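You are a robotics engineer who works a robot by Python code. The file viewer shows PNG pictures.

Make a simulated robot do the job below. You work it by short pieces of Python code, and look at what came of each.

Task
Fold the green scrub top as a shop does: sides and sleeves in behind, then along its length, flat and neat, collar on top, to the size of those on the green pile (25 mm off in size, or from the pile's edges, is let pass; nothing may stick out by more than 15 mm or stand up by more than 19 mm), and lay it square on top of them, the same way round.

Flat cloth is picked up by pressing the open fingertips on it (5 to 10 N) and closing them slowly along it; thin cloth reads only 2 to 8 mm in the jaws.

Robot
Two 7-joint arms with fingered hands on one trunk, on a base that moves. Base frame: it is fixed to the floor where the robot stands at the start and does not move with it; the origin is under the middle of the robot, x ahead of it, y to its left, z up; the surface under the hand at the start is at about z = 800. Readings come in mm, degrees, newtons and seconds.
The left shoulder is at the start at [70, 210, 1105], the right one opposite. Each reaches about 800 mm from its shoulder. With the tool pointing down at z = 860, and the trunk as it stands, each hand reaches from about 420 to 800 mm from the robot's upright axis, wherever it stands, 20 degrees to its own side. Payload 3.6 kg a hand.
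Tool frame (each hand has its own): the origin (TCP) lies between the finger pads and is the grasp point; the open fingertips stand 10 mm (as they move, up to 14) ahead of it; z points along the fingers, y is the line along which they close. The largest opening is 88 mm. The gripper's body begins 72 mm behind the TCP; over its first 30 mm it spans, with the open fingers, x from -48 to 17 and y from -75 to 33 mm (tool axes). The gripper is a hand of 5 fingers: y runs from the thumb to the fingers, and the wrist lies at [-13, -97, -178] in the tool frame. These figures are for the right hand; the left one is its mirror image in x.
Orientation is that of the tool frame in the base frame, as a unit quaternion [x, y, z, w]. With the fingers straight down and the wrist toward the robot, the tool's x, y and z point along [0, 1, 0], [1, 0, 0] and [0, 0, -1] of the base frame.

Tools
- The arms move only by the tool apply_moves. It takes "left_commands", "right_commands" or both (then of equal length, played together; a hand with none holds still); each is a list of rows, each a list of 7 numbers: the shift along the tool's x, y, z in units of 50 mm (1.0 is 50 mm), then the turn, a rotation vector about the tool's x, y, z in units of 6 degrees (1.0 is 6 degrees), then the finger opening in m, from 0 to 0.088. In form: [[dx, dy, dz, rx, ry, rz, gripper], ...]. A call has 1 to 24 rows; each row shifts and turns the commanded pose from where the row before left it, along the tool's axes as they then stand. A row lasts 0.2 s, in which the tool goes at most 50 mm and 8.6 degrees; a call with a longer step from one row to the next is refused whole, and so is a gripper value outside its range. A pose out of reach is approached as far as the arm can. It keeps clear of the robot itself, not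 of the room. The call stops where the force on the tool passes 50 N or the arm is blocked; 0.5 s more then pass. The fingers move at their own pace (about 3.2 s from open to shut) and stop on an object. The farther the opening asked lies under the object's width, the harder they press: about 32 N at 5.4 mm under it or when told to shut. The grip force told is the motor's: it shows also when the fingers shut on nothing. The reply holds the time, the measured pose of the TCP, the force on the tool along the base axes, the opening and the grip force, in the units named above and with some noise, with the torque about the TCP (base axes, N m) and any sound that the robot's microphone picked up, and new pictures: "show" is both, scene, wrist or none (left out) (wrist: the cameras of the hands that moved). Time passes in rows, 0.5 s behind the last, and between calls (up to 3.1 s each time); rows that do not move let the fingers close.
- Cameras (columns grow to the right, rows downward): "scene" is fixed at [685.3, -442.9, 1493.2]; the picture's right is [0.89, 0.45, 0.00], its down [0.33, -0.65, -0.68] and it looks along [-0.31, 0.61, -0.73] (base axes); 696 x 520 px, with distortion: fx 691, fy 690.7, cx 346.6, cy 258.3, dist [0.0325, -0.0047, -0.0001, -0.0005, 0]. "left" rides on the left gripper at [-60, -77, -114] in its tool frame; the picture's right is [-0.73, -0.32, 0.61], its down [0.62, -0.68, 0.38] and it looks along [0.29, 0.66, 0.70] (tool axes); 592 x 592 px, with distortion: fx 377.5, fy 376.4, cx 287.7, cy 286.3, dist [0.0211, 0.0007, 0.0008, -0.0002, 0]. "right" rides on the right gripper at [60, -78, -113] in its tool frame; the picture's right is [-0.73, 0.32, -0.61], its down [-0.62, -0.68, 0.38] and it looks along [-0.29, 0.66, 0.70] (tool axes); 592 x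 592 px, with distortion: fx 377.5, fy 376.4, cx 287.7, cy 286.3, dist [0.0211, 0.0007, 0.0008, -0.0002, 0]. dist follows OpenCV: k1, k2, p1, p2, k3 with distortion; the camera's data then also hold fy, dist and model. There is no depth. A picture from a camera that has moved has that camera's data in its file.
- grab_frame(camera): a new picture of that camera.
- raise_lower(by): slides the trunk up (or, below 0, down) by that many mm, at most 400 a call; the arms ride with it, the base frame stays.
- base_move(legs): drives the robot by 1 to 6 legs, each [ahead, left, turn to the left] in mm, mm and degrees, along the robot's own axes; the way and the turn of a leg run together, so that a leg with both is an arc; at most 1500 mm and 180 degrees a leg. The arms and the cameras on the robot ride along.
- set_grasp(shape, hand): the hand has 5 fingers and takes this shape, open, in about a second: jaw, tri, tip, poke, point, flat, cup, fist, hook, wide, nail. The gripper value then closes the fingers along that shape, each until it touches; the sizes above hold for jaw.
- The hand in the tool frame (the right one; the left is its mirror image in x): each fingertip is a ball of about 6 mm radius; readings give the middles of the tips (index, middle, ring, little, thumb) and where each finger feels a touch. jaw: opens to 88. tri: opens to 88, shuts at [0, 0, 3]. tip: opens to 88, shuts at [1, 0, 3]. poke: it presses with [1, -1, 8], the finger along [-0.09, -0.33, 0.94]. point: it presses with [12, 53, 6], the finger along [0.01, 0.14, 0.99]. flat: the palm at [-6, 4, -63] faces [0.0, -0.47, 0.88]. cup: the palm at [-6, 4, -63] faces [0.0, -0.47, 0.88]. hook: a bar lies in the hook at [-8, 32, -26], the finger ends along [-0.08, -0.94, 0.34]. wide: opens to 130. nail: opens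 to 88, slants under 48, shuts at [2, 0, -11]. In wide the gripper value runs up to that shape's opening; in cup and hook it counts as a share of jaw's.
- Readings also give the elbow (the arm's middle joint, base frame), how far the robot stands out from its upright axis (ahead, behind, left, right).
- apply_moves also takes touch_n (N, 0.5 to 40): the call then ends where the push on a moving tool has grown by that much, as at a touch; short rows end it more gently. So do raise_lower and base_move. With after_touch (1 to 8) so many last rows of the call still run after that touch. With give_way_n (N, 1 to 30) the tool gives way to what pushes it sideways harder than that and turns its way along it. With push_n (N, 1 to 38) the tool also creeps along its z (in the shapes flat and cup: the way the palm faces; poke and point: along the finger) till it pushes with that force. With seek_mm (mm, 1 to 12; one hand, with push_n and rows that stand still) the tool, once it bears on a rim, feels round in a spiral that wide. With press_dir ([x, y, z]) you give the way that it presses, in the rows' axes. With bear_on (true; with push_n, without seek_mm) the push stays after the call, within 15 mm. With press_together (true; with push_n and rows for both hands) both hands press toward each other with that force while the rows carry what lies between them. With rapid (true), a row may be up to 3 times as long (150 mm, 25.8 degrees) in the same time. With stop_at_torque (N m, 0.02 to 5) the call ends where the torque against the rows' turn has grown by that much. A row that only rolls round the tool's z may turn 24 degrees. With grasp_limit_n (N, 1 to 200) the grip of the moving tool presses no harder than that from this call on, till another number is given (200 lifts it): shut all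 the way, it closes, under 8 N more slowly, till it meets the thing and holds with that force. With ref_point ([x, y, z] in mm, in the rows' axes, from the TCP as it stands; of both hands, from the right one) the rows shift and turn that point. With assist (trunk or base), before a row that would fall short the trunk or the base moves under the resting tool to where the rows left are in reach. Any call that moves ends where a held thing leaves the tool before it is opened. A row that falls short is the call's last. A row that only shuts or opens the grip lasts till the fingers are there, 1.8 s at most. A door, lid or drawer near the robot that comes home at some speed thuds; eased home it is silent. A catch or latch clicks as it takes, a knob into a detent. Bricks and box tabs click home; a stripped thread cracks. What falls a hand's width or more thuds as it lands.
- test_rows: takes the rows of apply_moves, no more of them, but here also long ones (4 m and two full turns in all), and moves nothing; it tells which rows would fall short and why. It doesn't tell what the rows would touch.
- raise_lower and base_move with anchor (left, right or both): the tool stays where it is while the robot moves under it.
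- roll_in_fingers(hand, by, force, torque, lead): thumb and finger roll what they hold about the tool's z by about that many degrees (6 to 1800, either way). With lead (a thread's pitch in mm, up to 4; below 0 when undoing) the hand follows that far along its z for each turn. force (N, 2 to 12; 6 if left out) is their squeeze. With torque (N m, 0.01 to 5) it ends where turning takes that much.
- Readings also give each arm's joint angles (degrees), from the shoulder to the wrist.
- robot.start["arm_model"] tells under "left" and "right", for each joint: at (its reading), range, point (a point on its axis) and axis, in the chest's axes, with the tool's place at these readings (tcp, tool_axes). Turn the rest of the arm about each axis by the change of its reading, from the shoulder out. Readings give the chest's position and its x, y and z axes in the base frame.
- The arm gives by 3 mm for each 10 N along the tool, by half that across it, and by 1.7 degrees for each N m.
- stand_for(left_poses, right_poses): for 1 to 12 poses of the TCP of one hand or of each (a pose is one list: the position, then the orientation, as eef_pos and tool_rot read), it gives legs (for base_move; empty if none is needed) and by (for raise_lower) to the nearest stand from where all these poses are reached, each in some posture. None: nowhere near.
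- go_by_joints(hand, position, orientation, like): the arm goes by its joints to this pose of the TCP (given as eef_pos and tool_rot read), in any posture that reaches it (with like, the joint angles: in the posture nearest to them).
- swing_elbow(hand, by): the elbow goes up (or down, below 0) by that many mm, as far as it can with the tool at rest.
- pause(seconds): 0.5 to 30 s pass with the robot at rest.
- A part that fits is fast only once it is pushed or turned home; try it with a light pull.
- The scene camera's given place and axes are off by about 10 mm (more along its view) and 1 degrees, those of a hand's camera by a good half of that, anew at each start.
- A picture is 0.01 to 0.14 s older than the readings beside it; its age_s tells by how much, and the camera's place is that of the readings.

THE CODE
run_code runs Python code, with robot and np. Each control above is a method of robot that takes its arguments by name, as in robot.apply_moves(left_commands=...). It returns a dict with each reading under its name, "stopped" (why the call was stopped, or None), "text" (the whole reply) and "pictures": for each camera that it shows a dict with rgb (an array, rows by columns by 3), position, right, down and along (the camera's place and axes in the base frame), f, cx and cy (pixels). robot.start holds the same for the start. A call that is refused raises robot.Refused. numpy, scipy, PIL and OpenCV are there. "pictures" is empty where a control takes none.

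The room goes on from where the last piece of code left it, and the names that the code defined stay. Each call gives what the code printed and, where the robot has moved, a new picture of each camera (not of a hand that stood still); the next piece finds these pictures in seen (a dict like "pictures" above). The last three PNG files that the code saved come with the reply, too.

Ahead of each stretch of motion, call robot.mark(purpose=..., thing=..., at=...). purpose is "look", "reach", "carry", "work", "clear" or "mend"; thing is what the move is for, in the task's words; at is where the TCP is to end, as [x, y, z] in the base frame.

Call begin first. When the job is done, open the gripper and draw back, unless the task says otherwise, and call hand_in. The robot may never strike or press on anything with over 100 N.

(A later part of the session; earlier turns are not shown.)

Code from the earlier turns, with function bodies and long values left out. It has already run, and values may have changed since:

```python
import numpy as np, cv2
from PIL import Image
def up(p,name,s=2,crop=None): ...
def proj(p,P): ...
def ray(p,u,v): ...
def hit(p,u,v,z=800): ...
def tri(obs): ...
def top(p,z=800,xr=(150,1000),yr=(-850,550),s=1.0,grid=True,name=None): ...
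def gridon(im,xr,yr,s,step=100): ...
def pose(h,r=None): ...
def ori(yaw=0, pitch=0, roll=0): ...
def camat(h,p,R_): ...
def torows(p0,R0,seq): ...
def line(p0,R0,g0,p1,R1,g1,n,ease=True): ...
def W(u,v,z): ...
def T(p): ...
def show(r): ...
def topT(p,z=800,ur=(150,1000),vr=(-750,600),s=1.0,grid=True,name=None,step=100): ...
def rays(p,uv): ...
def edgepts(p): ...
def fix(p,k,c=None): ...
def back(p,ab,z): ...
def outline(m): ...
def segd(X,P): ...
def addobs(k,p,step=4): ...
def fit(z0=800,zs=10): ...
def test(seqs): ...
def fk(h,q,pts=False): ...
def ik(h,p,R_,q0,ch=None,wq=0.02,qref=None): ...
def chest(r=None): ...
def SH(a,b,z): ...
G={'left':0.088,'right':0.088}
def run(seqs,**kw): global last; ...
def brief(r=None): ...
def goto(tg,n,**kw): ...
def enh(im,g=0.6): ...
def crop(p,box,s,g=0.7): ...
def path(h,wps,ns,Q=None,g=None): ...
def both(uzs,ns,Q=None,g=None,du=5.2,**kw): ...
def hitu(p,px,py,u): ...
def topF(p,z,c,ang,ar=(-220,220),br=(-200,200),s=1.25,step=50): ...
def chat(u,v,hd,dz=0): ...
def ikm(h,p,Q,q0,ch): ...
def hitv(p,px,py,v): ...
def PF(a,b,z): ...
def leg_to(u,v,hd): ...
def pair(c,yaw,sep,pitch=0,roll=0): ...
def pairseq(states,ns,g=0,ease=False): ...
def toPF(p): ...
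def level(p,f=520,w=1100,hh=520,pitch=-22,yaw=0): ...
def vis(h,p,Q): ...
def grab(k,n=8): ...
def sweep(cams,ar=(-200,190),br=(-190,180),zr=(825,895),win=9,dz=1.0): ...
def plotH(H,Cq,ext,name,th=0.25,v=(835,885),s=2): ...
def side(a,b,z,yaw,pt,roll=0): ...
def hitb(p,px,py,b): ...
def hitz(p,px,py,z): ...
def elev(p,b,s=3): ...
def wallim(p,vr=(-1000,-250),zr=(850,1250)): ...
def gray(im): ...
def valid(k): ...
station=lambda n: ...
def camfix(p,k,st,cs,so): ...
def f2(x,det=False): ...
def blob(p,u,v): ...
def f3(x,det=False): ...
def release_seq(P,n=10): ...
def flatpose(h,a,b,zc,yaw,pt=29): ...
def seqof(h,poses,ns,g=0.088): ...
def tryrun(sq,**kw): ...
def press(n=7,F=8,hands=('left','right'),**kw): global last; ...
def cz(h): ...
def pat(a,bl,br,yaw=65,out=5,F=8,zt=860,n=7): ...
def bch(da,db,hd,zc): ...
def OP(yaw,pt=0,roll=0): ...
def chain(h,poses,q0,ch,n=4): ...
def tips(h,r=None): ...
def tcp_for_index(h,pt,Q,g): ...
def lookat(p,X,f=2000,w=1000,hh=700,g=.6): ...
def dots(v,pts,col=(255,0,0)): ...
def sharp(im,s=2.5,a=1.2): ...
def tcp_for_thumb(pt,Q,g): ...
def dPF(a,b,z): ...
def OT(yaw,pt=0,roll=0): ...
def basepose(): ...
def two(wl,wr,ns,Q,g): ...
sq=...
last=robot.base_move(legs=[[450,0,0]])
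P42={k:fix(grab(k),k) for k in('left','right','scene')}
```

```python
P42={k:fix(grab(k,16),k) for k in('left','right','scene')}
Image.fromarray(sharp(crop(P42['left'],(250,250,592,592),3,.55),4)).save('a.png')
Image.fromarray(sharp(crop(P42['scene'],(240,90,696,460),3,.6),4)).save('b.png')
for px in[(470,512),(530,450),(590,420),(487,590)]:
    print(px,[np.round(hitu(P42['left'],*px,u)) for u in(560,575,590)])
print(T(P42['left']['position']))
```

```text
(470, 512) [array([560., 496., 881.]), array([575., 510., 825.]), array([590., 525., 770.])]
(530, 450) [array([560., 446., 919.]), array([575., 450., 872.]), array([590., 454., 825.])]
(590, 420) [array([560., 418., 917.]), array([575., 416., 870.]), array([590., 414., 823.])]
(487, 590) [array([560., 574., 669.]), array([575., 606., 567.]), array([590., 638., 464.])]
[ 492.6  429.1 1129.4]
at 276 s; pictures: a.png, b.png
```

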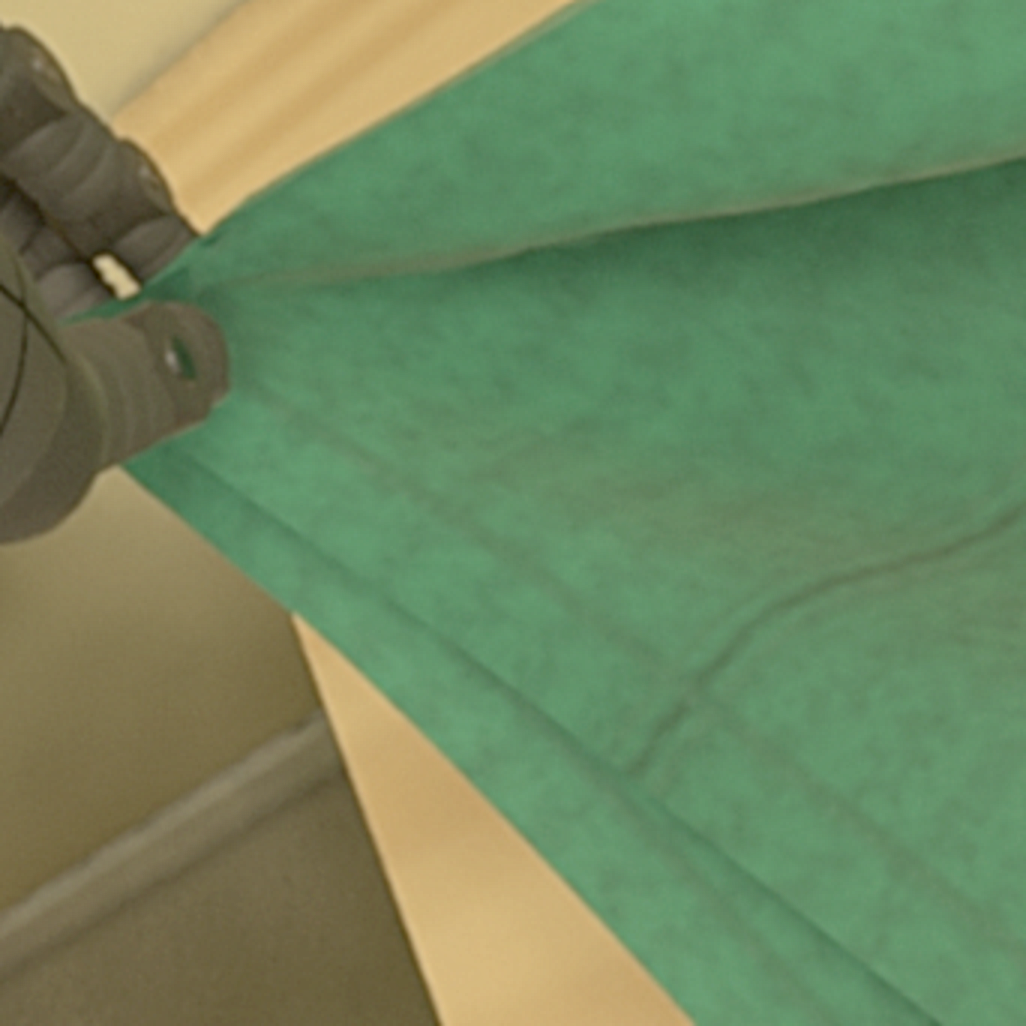

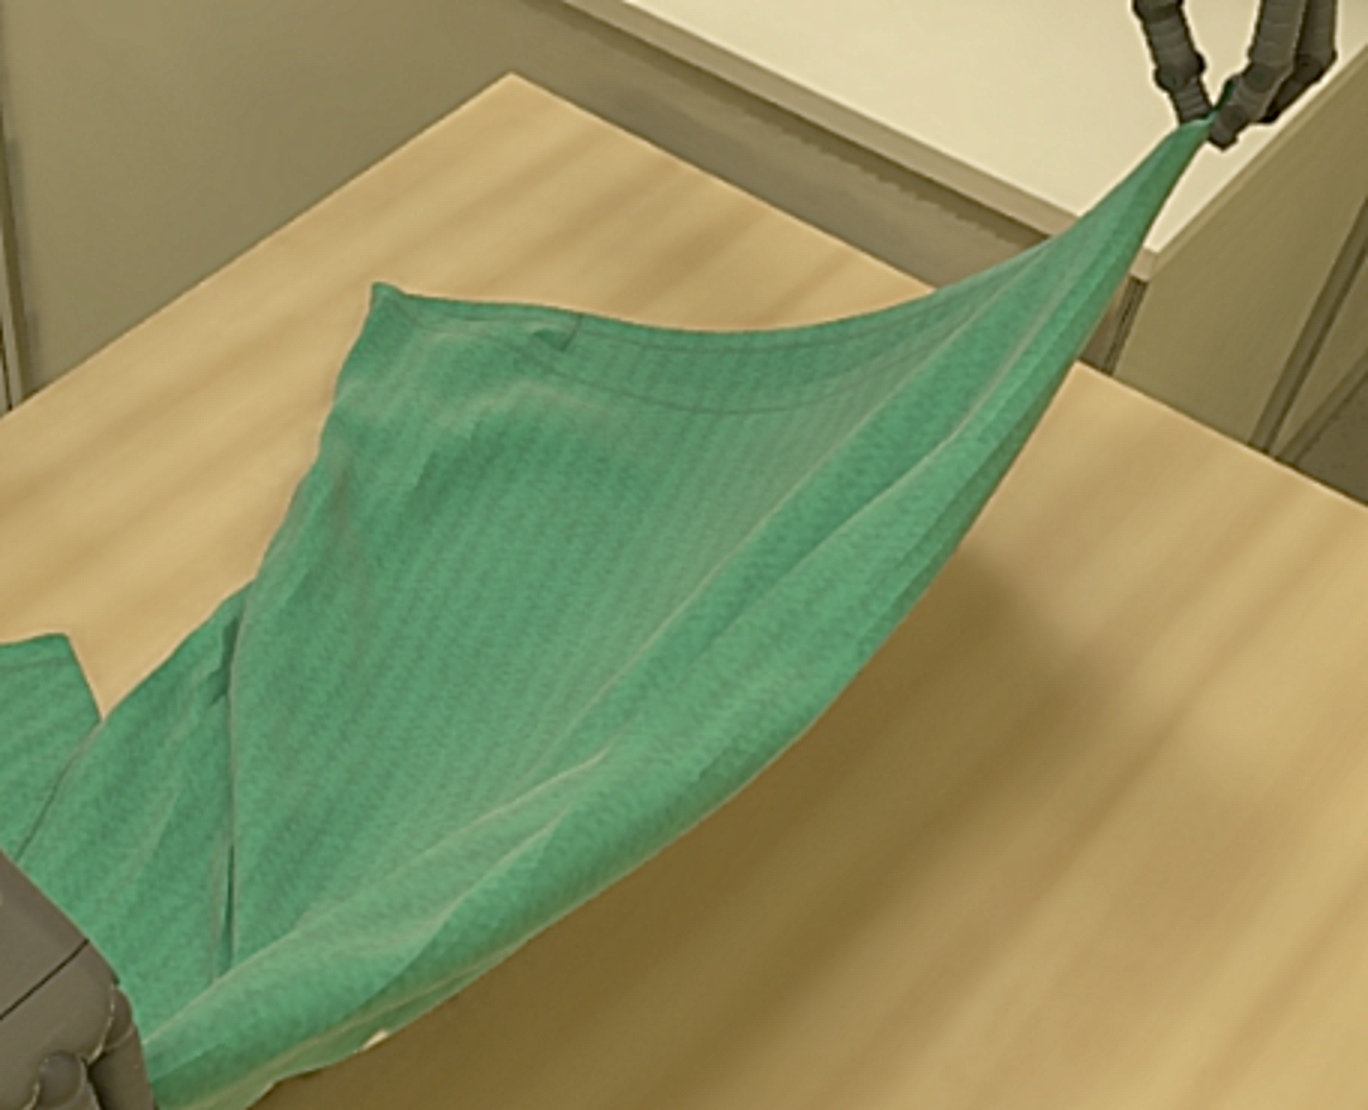

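```python
robot.mark(purpose='mend',thing='side seam at the hem of the green scrub top',at=W(625,484,812).tolist())
Q=OT(0,10)
sl=path('left',[W(652,485,945),W(697,485,865),W(714,485,823),W(728,485,823),W(715,486,868),W(615,486,890)],[3,3,3,3,2,4],[Q]*5+[OT(0,0)],[0,0,0,.03,.036,.036])
sr=path('right',[W(646,-108,945),W(688,-108,868),W(702,-108,836)],[3,3,3],Q,0); sr+=[sr[-1]]*(len(sl)-len(sr))
tryrun({'left':sl,'right':sr}); brief()
P43={k:fix(grab(k,12),k) for k in('left','right','scene')}
Image.fromarray(np.hstack([topT(P43['left'],804,(500,800),(300,580),2.5,step=50),topT(P43['scene'],804,(500,800),(300,580),2.5,step=50)])).save('a.png')
Image.fromarray(topT(P43['scene'],801,(150,800),(-250,600),1.2,step=50)).save('b.png')
```

```text
left [613.9 486.6 890.3] F [0.2, 0.0, 0.1] w 34.8 gf 0.0 q [53.8, 58.8, -57.8, 99.6, 49.1, -63.0, 40.4]
right [ 701.1 -108.   836.1] F [-0.2, 0.0, 0.4] w 4.0 gf 12.4 q [81.0, 47.3, -106.2, 77.0, 43.3, -31.5, 62.9]
t 280.4 chest [87.6, 167.6, 1156.3] stopped None
   left_fingertips: [[-4.8, 24.2, 2.7], [8.8, 24.0, 2.7], [22.4, 24.5, 0.5], [36.2, 26.2, -9.6], [0.1, -24.8, 2.8]]
   right_fingertips: [[5.5, 11.3, 3.4], [-10.1, 7.6, 2.9], [-22.6, 4.0, 0.9], [-35.2, 4.1, -9.7], [0.7, -4.4, 1.4]]
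   left joints allow a turn about the tool's z of: [90.0, -30.0]
   right joints allow a turn about the tool's z of: [100.0, -10.0]
at 280 s; pictures: scene, right, left, a.png, b.png
```

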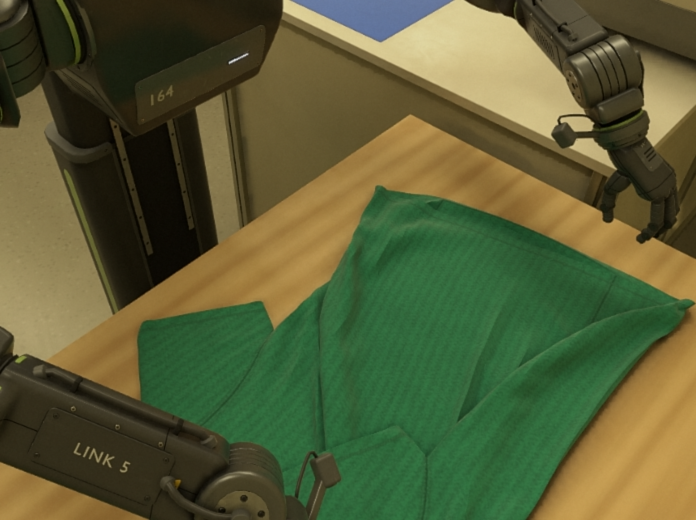

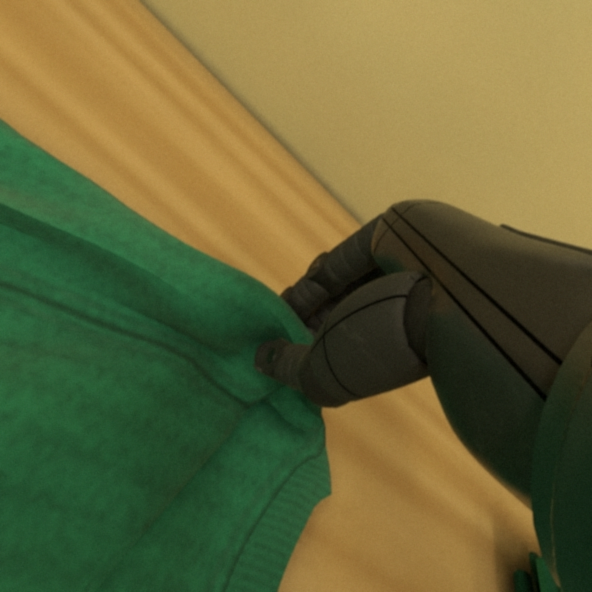

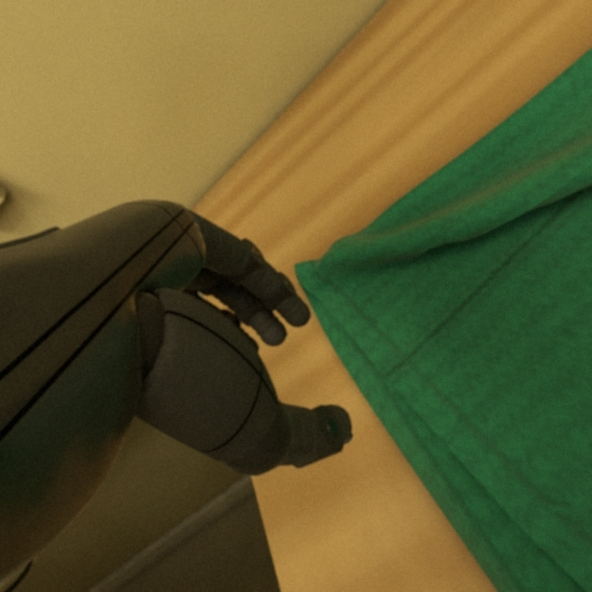

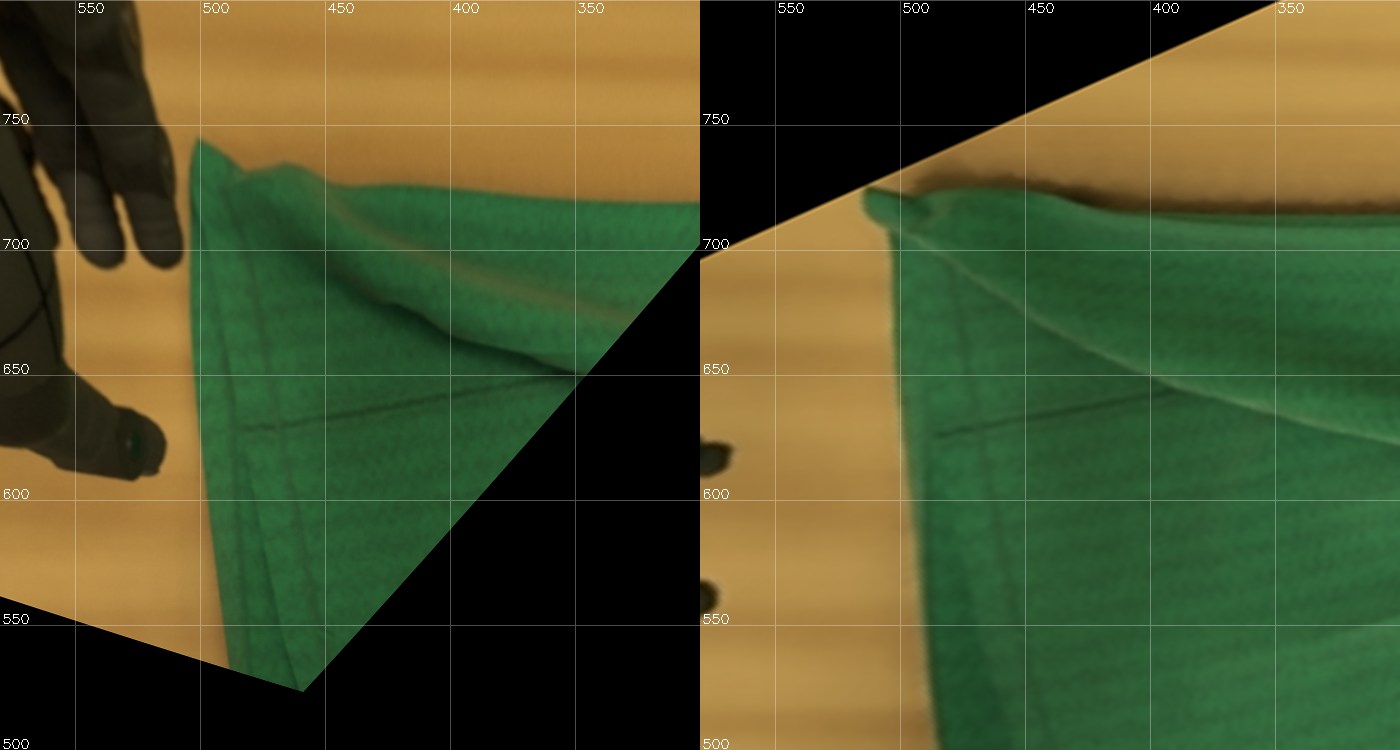

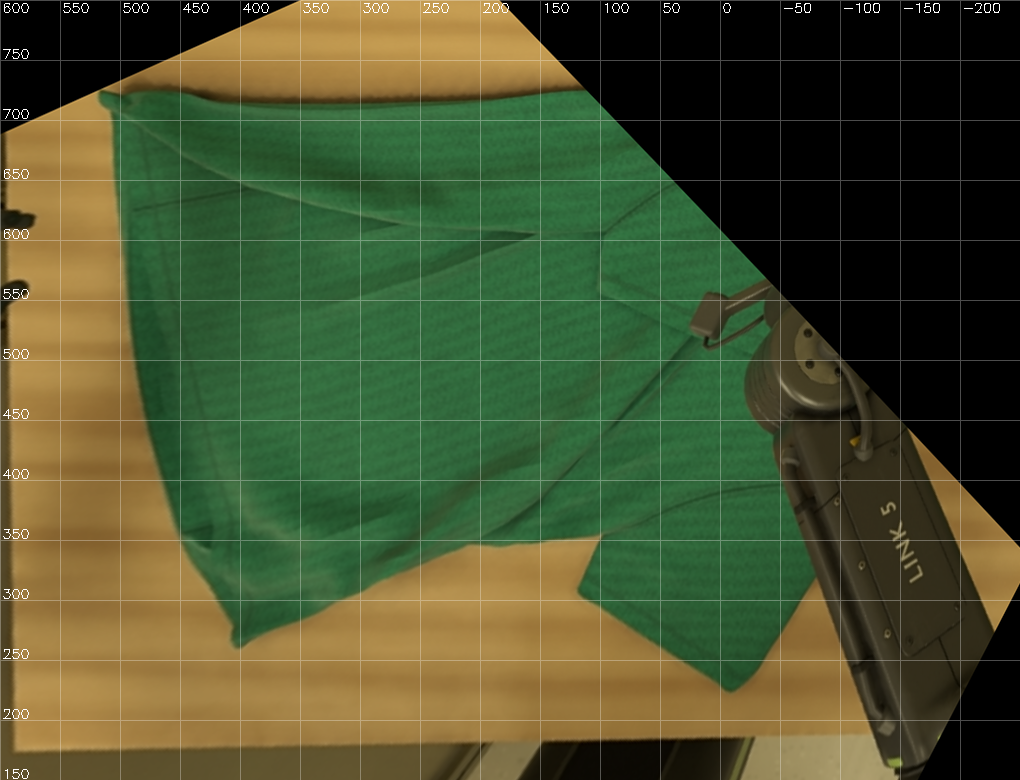

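```python
Q=OT(8,0); g0=.042
sl=line(*pose('left'),.036,W(632,460,819),Q,g0,5)
if tryrun({'left':sl}):
    rows=[[0,0,0,0,0,0,g0]]*7+[[0,0,0,0,0,0,float(g)] for g in np.linspace(g0,0,11)[1:]]+[[0,0,0,0,0,0,0]]*2
    last=robot.apply_moves(left_commands=rows,push_n=4.5,grasp_limit_n=14); G['left']=0
brief()
P44={k:fix(grab(k,8),k) for k in('left','scene')}
Image.fromarray(sharp(crop(P44['left'],(220,220,520,520),3,.55),4)).save('a.png')
Image.fromarray(topT(P44['scene'],804,(450,800),(300,580),2.5,step=50)).save('b.png')
```

```text
left [631.  459.3 811.3] F [0.3, 0.5, 5.3] w 6.4 gf 14.4 q [48.4, 48.4, -60.1, 90.4, 35.6, -61.4, 52.0]
right [ 700.8 -108.3  836.4] F [-0.5, 0.0, -0.2] w 4.0 gf 12.0 q [81.0, 47.2, -106.2, 77.0, 43.3, -31.5, 62.9]
t 288.4 chest [86.8, 167.4, 1156.4] stopped None
   left_mean force: [-0.07, 0.44, 3.67]
   left_fingertips: [[-5.0, 9.0, 2.4], [8.7, 9.6, 2.8], [23.2, 5.2, 0.1], [35.2, 7.2, -11.0], [-1.2, -3.2, 1.3]]
   right_mean force: [-0.27, -0.09, -0.1]
   right_fingertips: [[5.5, 11.3, 3.4], [-10.1, 7.6, 2.9], [-22.6, 4.0, 0.9], [-35.2, 4.1, -9.7], [0.7, -4.4, 1.4]]
   left joints allow a turn about the tool's z of: [100.0, -30.0]
at 290 s; pictures: scene, left, a.png, b.png
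```

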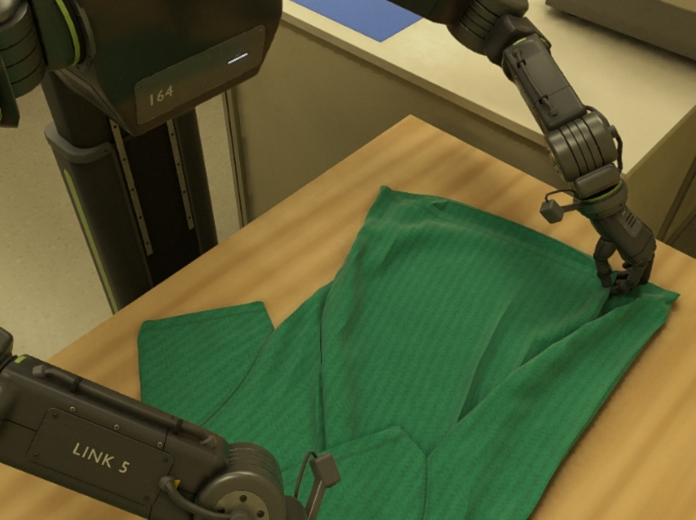

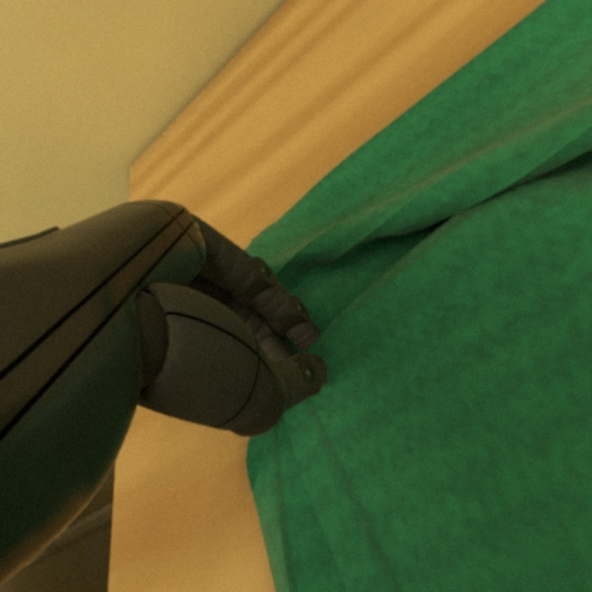

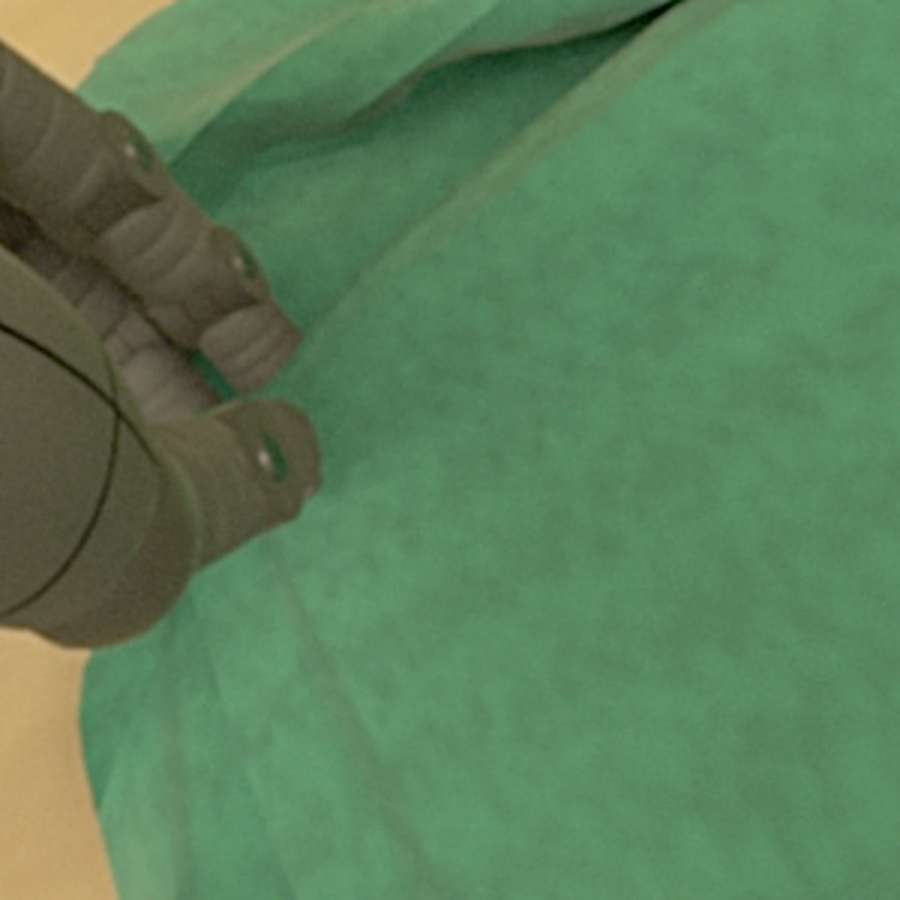

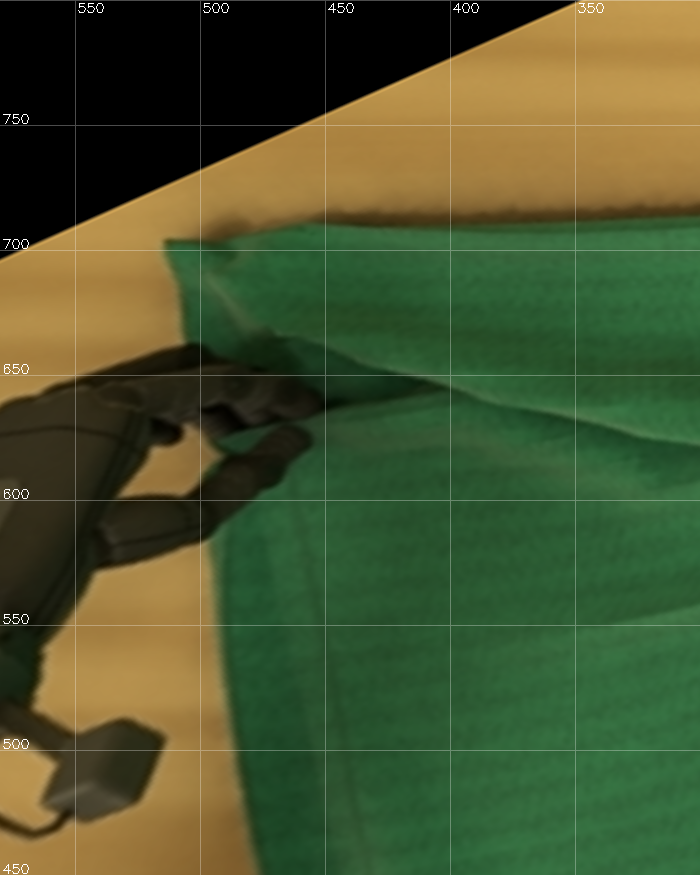

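```python
sq={'left':path('left',[W(628,461,835),W(620,464,925)],[3,4],[OT(8,0),OT(5,3)],0),'right':path('right',[W(692,-108,850),W(672,-108,885)],[3,4],OT(0,10),0)}
tryrun(sq); brief()
P45={k:fix(grab(k,8),k) for k in('left','scene')}
Image.fromarray(sharp(crop(P45['left'],(220,220,592,592),3,.55),4)).save('a.png')
Image.fromarray(sharp(crop(P45['scene'],(340,120,696,420),3,.6),4)).save('b.png')
```

```text
left [620.7 463.6 922.6] F [-0.8, -0.2, -1.2] w 5.6 gf 13.9 q [55.0, 55.1, -54.6, 103.1, 43.4, -71.6, 47.9]
right [ 672.2 -107.9  884.9] F [0.3, 0.2, -0.8] w 4.0 gf 11.9 q [87.7, 54.3, -107.0, 90.1, 45.0, -38.9, 62.7]
t 291.6 chest [87.6, 167.4, 1156.2] stopped None
   left_fingertips: [[-5.0, 9.0, 2.4], [10.0, 8.5, 1.7], [23.2, 5.2, 0.1], [36.1, 5.5, -10.7], [-1.5, -3.0, -0.2]]
   right_fingertips: [[5.5, 11.3, 3.4], [-10.1, 7.6, 2.9], [-22.6, 4.0, 0.9], [-35.2, 4.1, -9.7], [0.7, -4.4, 1.4]]
   left joints allow a turn about the tool's z of: [100.0, -90.0]
   right joints allow a turn about the tool's z of: [110.0, -20.0]
at 293 s; pictures: scene, right, left, a.png, b.png
```

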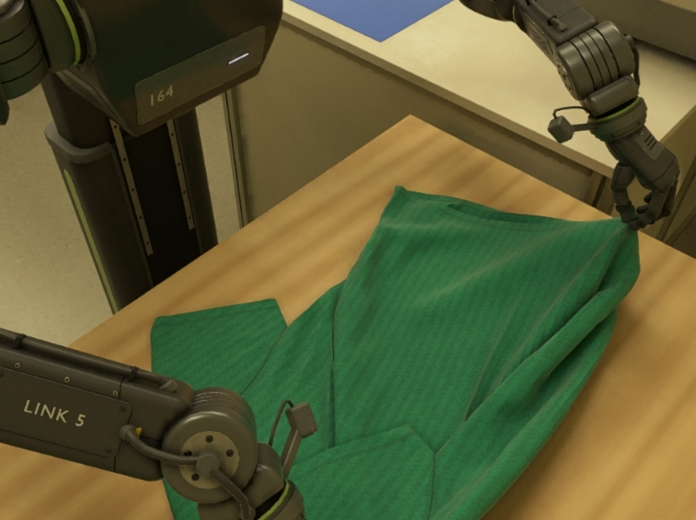

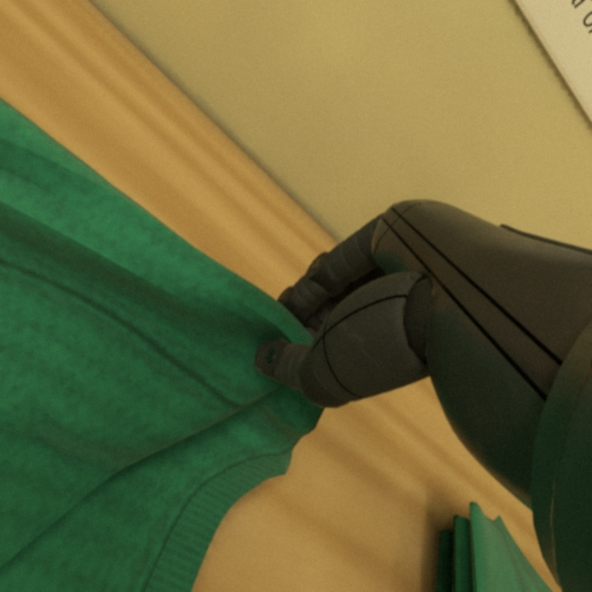

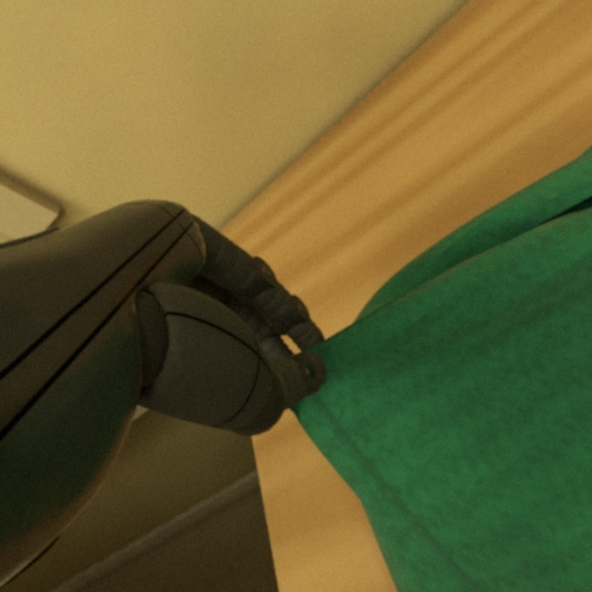

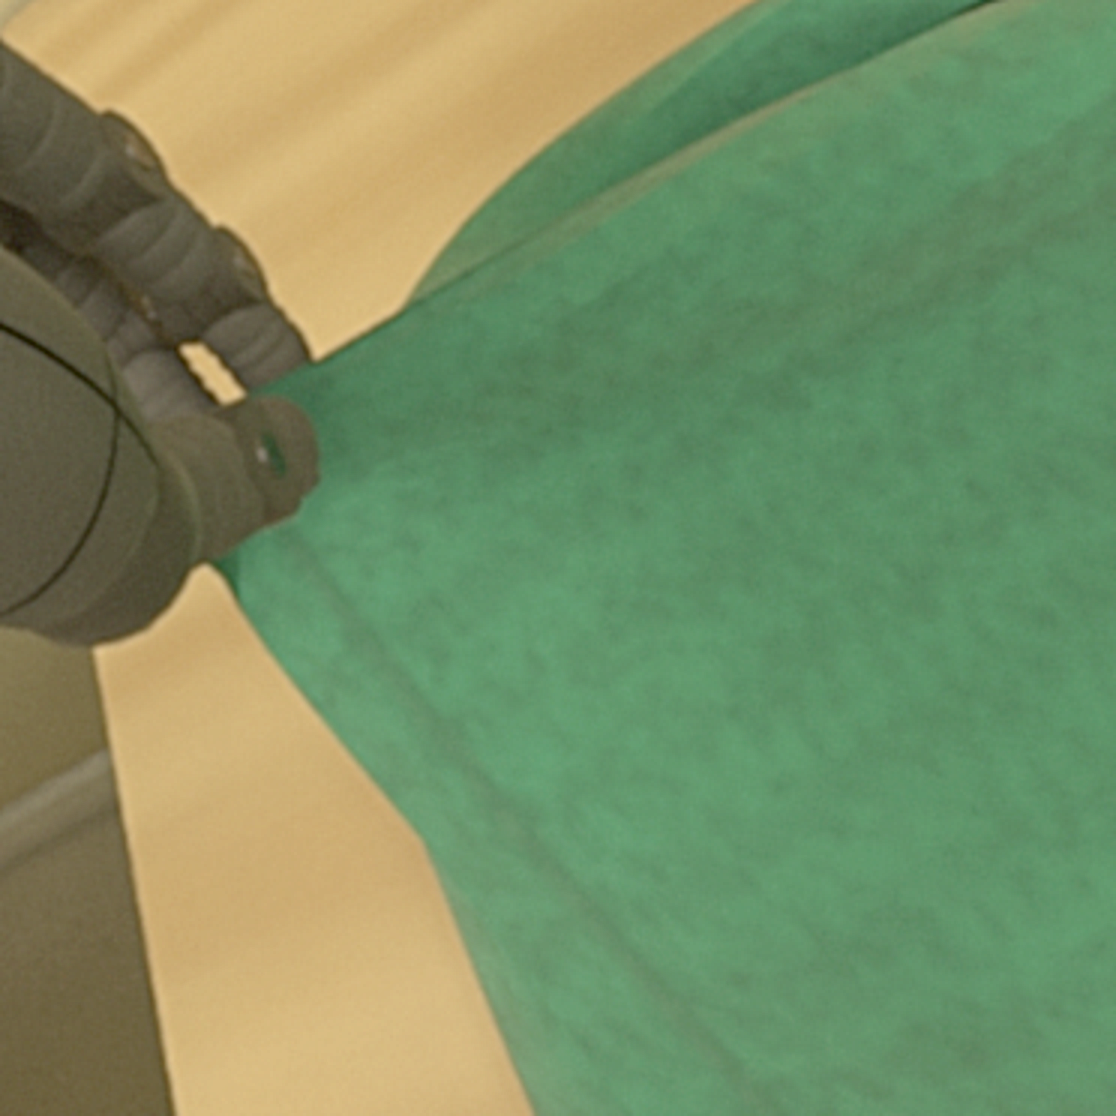

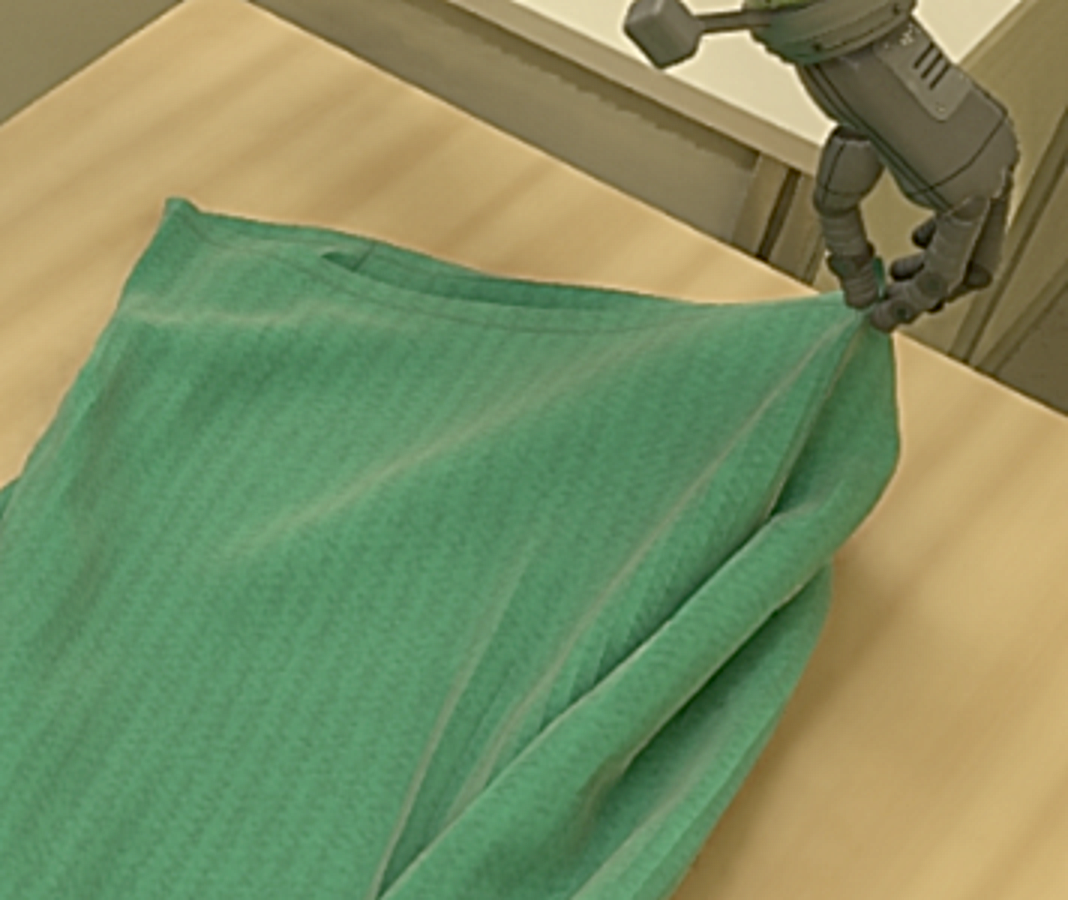

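```python
sq={'left':path('left',[W(600,474,1040),W(580,483,1137)],[5,5],[OT(3,10),OT(0,18)],0),'right':path('right',[W(622,-108,955),W(580,-108,1017)],[5,5],OT(0,10),0)}
if tryrun(sq):
    brief()
P46={k:fix(grab(k,4),k) for k in('left','scene')}
```

```text
left [ 578.7  482.7 1136.8] F [-0.7, -0.6, -1.4] w 5.6 gf 14.2 q [80.9, 70.0, -55.3, 117.4, 60.2, -75.0, 44.8]
right [ 580.4 -107.8 1017.1] F [0.6, 0.5, -0.9] w 4.0 gf 12.2 q [105.1, 71.0, -103.5, 117.0, 56.8, -57.9, 56.8]
t 295.1 chest [86.8, 167.6, 1155.6] stopped None
   left_fingertips: [[-5.0, 9.0, 2.4], [10.0, 8.5, 1.7], [23.2, 5.2, 0.1], [36.1, 5.5, -10.7], [-1.5, -3.0, -0.2]]
   right_fingertips: [[5.5, 11.3, 3.4], [-10.1, 7.6, 2.9], [-22.6, 4.0, 0.9], [-35.2, 4.1, -9.7], [0.7, -4.4, 1.4]]
   left joints allow a turn about the tool's z of: [90.0, -10.0]
   right joints allow a turn about the tool's z of: [90.0, -110.0]
at 296 s; pictures: scene, right, left
```

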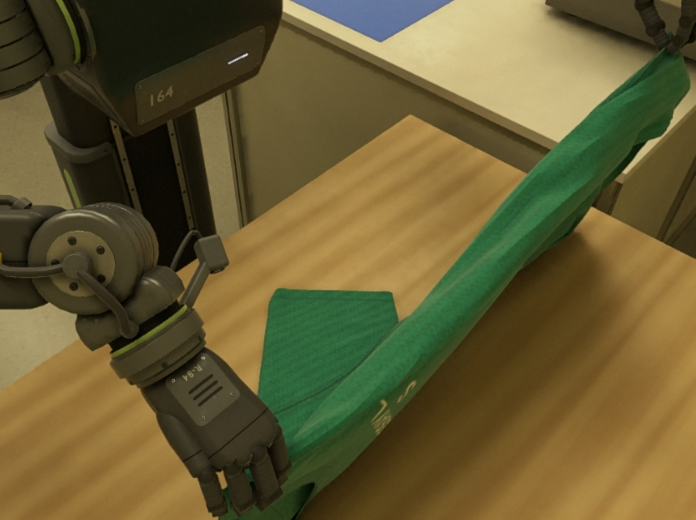

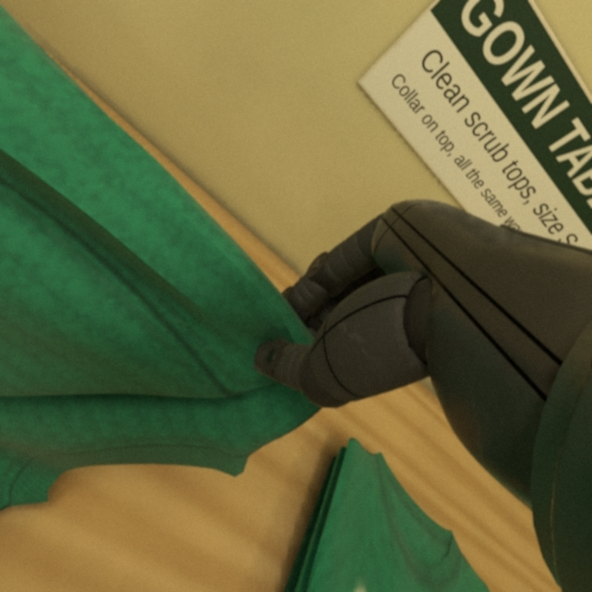

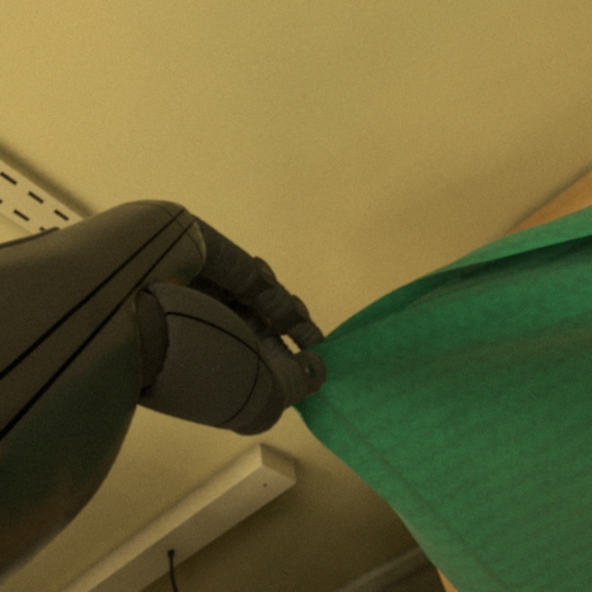

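```python
P46={k:fix(grab(k,16),k) for k in('left','scene')}
Image.fromarray(sharp(crop(P46['left'],(220,180,592,592),2,.55),4)).save('a.png')
Image.fromarray(sharp(crop(P46['scene'],(420,0,696,330),4,.5),5)).save('b.png')
```

```text
at 296 s; pictures: a.png, b.png
```

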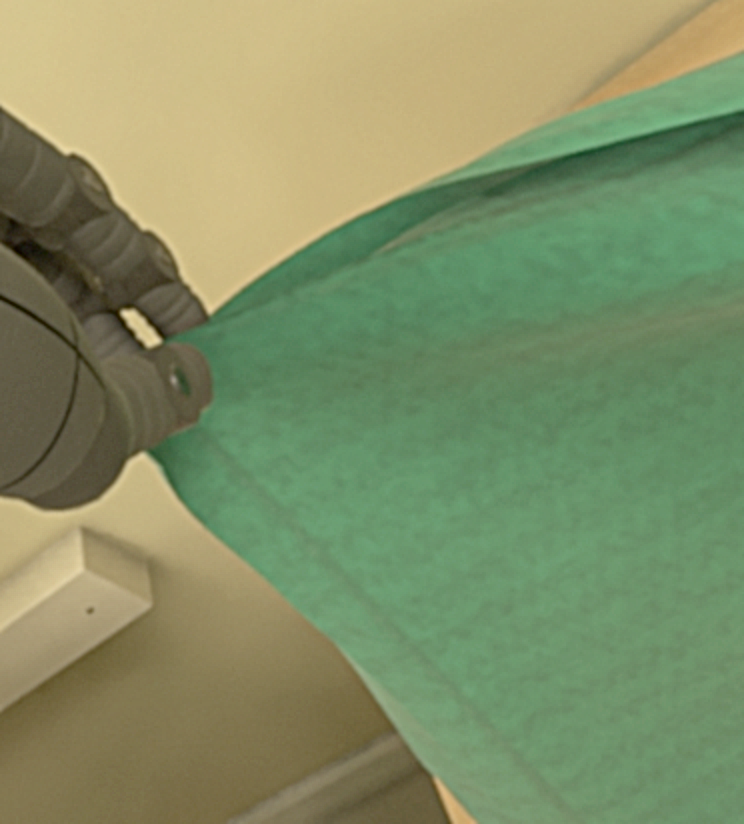

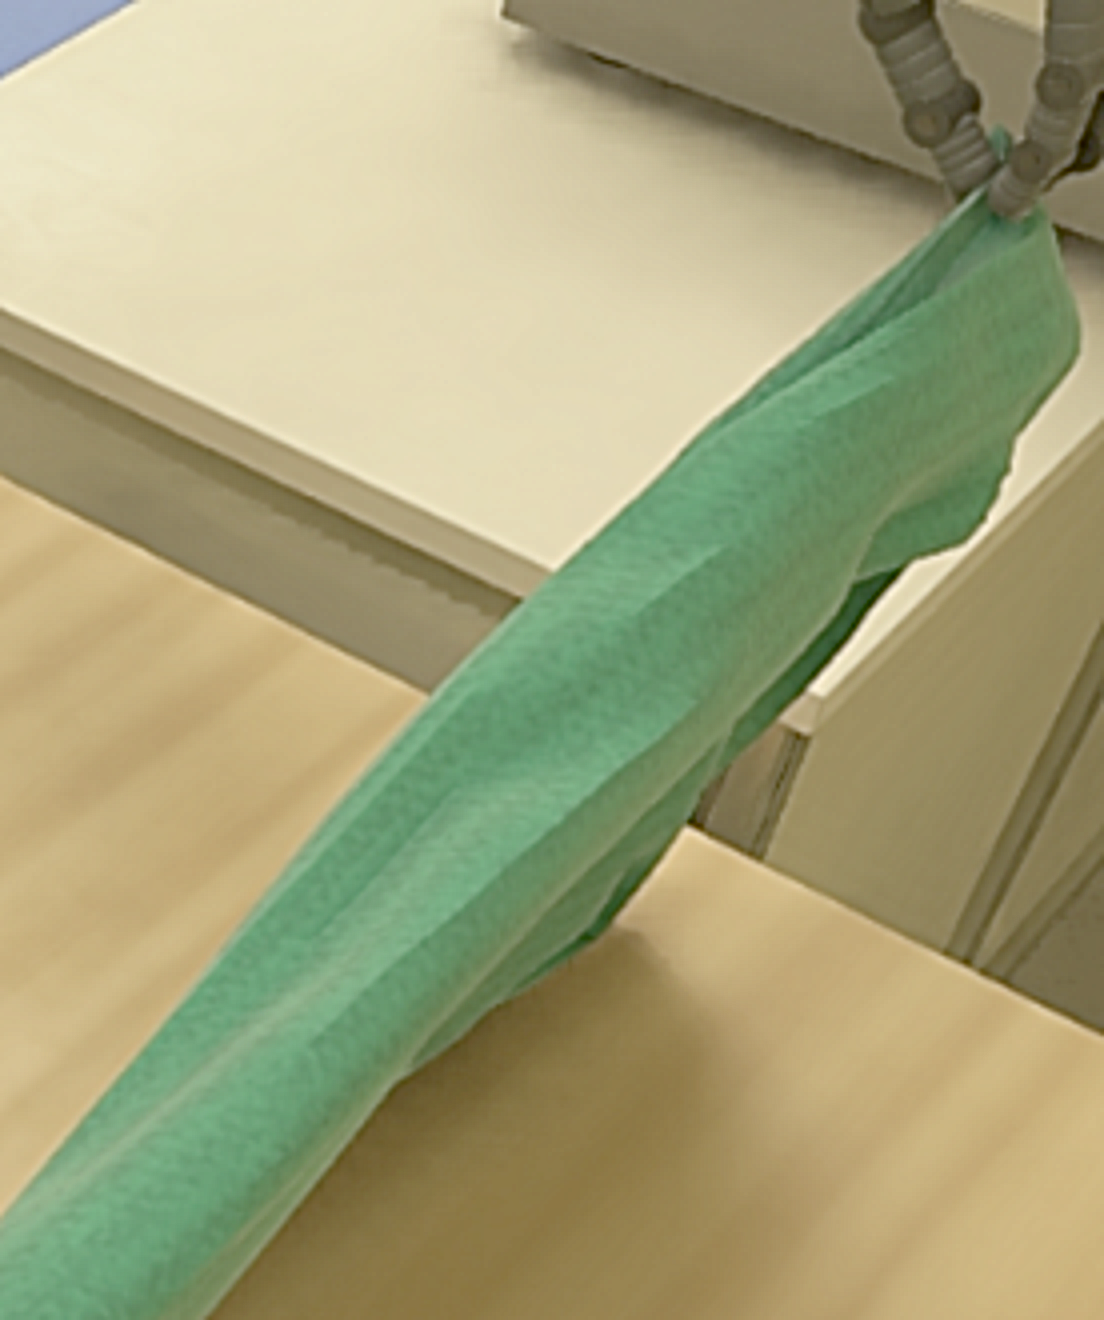

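```python
last=robot.apply_moves(left_commands=[[0,0,0,0,0,0,0]]*2,grasp_limit_n=3.5)
def tens():
    d=pose('left')[0]-pose('right')[0]; n=np.linalg.norm(d)
    print('dist',round(n),'FL',T(np.array(last['left_contact_force'])).round(1),'FR',T(np.array(last['right_contact_force'])).round(1),'w',last['left_width'],last['left_gripper_force'],last['right_gripper_force'],last['left_fingertips'][4])
tens()
run({'right':path('right',[W(580,-112,965)],[5],None,0)},grasp_limit_n=16); tens()
```

```text
dist 602 FL [-0.5 -1.  -1.2] FR [ 0.2  0.7 -0.9] w 4.0 4.6 12.5 [-1.1, -4.4, 0.5]
dist 619 FL [-0.5 -0.8 -1.2] FR [-0.2  1.1  0.3] w 2.4 3.4 15.7 [-1.2, -4.9, 2.0]
at 299 s; pictures: scene, right
```

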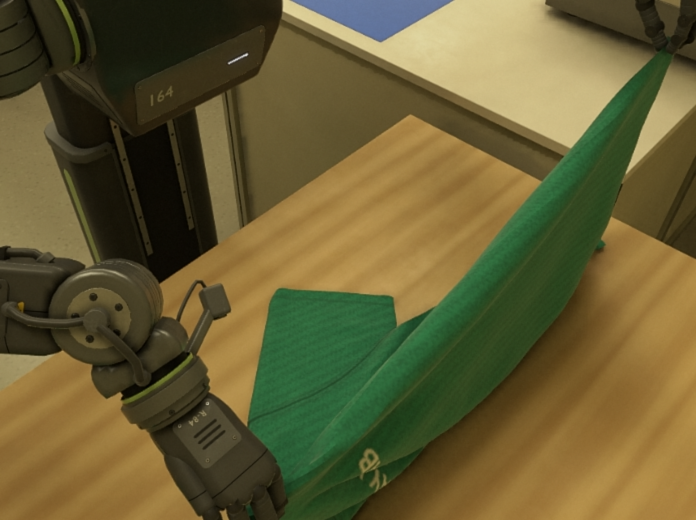

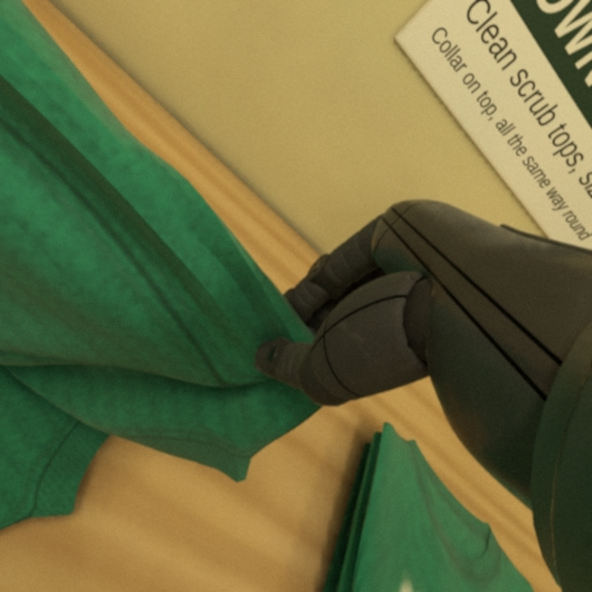

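```python
sq={'left':[(*pose('left'),0)]*5,'right':path('right',[W(580,-111,1017)],[5],None,0)}
run(sq,grasp_limit_n=13); tens(); brief()
P47={k:fix(grab(k,8),k) for k in('left','scene')}
Image.fromarray(sharp(crop(P47['left'],(220,180,592,592),2,.55),4)).save('a.png')
```

```text
dist 606 FL [-0.6 -0.6 -1.1] FR [ 0.2  1.1 -1.3] w 1.6 13.3 12.8 [-1.0, -4.1, 1.8]
left [ 578.7  483.  1136.9] F [-0.7, -0.4, -1.1] w 1.6 gf 13.3 q [80.6, 70.1, -55.4, 117.5, 60.1, -74.8, 45.0]
right [ 579.8 -111.4 1017.1] F [0.5, 1.0, -1.3] w 2.0 gf 12.8 q [104.6, 71.6, -103.1, 117.0, 56.8, -57.6, 56.2]
t 300.9 chest [86.8, 167.8, 1157.0] stopped None
   left_fingertips: [[-5.2, 8.0, 3.1], [9.0, 6.3, 2.2], [23.4, 2.6, 0.4], [36.3, 4.6, -10.0], [-1.0, -4.1, 1.8]]
   right_fingertips: [[4.2, 9.7, 3.8], [-8.3, 7.6, 2.7], [-24.2, 3.0, 1.6], [-36.0, 2.5, -10.1], [0.7, -4.4, 1.4]]
   left joints allow a turn about the tool's z of: [90.0, -10.0]
   right joints allow a turn about the tool's z of: [90.0, -110.0]
at 301 s; pictures: scene, right, a.png
```

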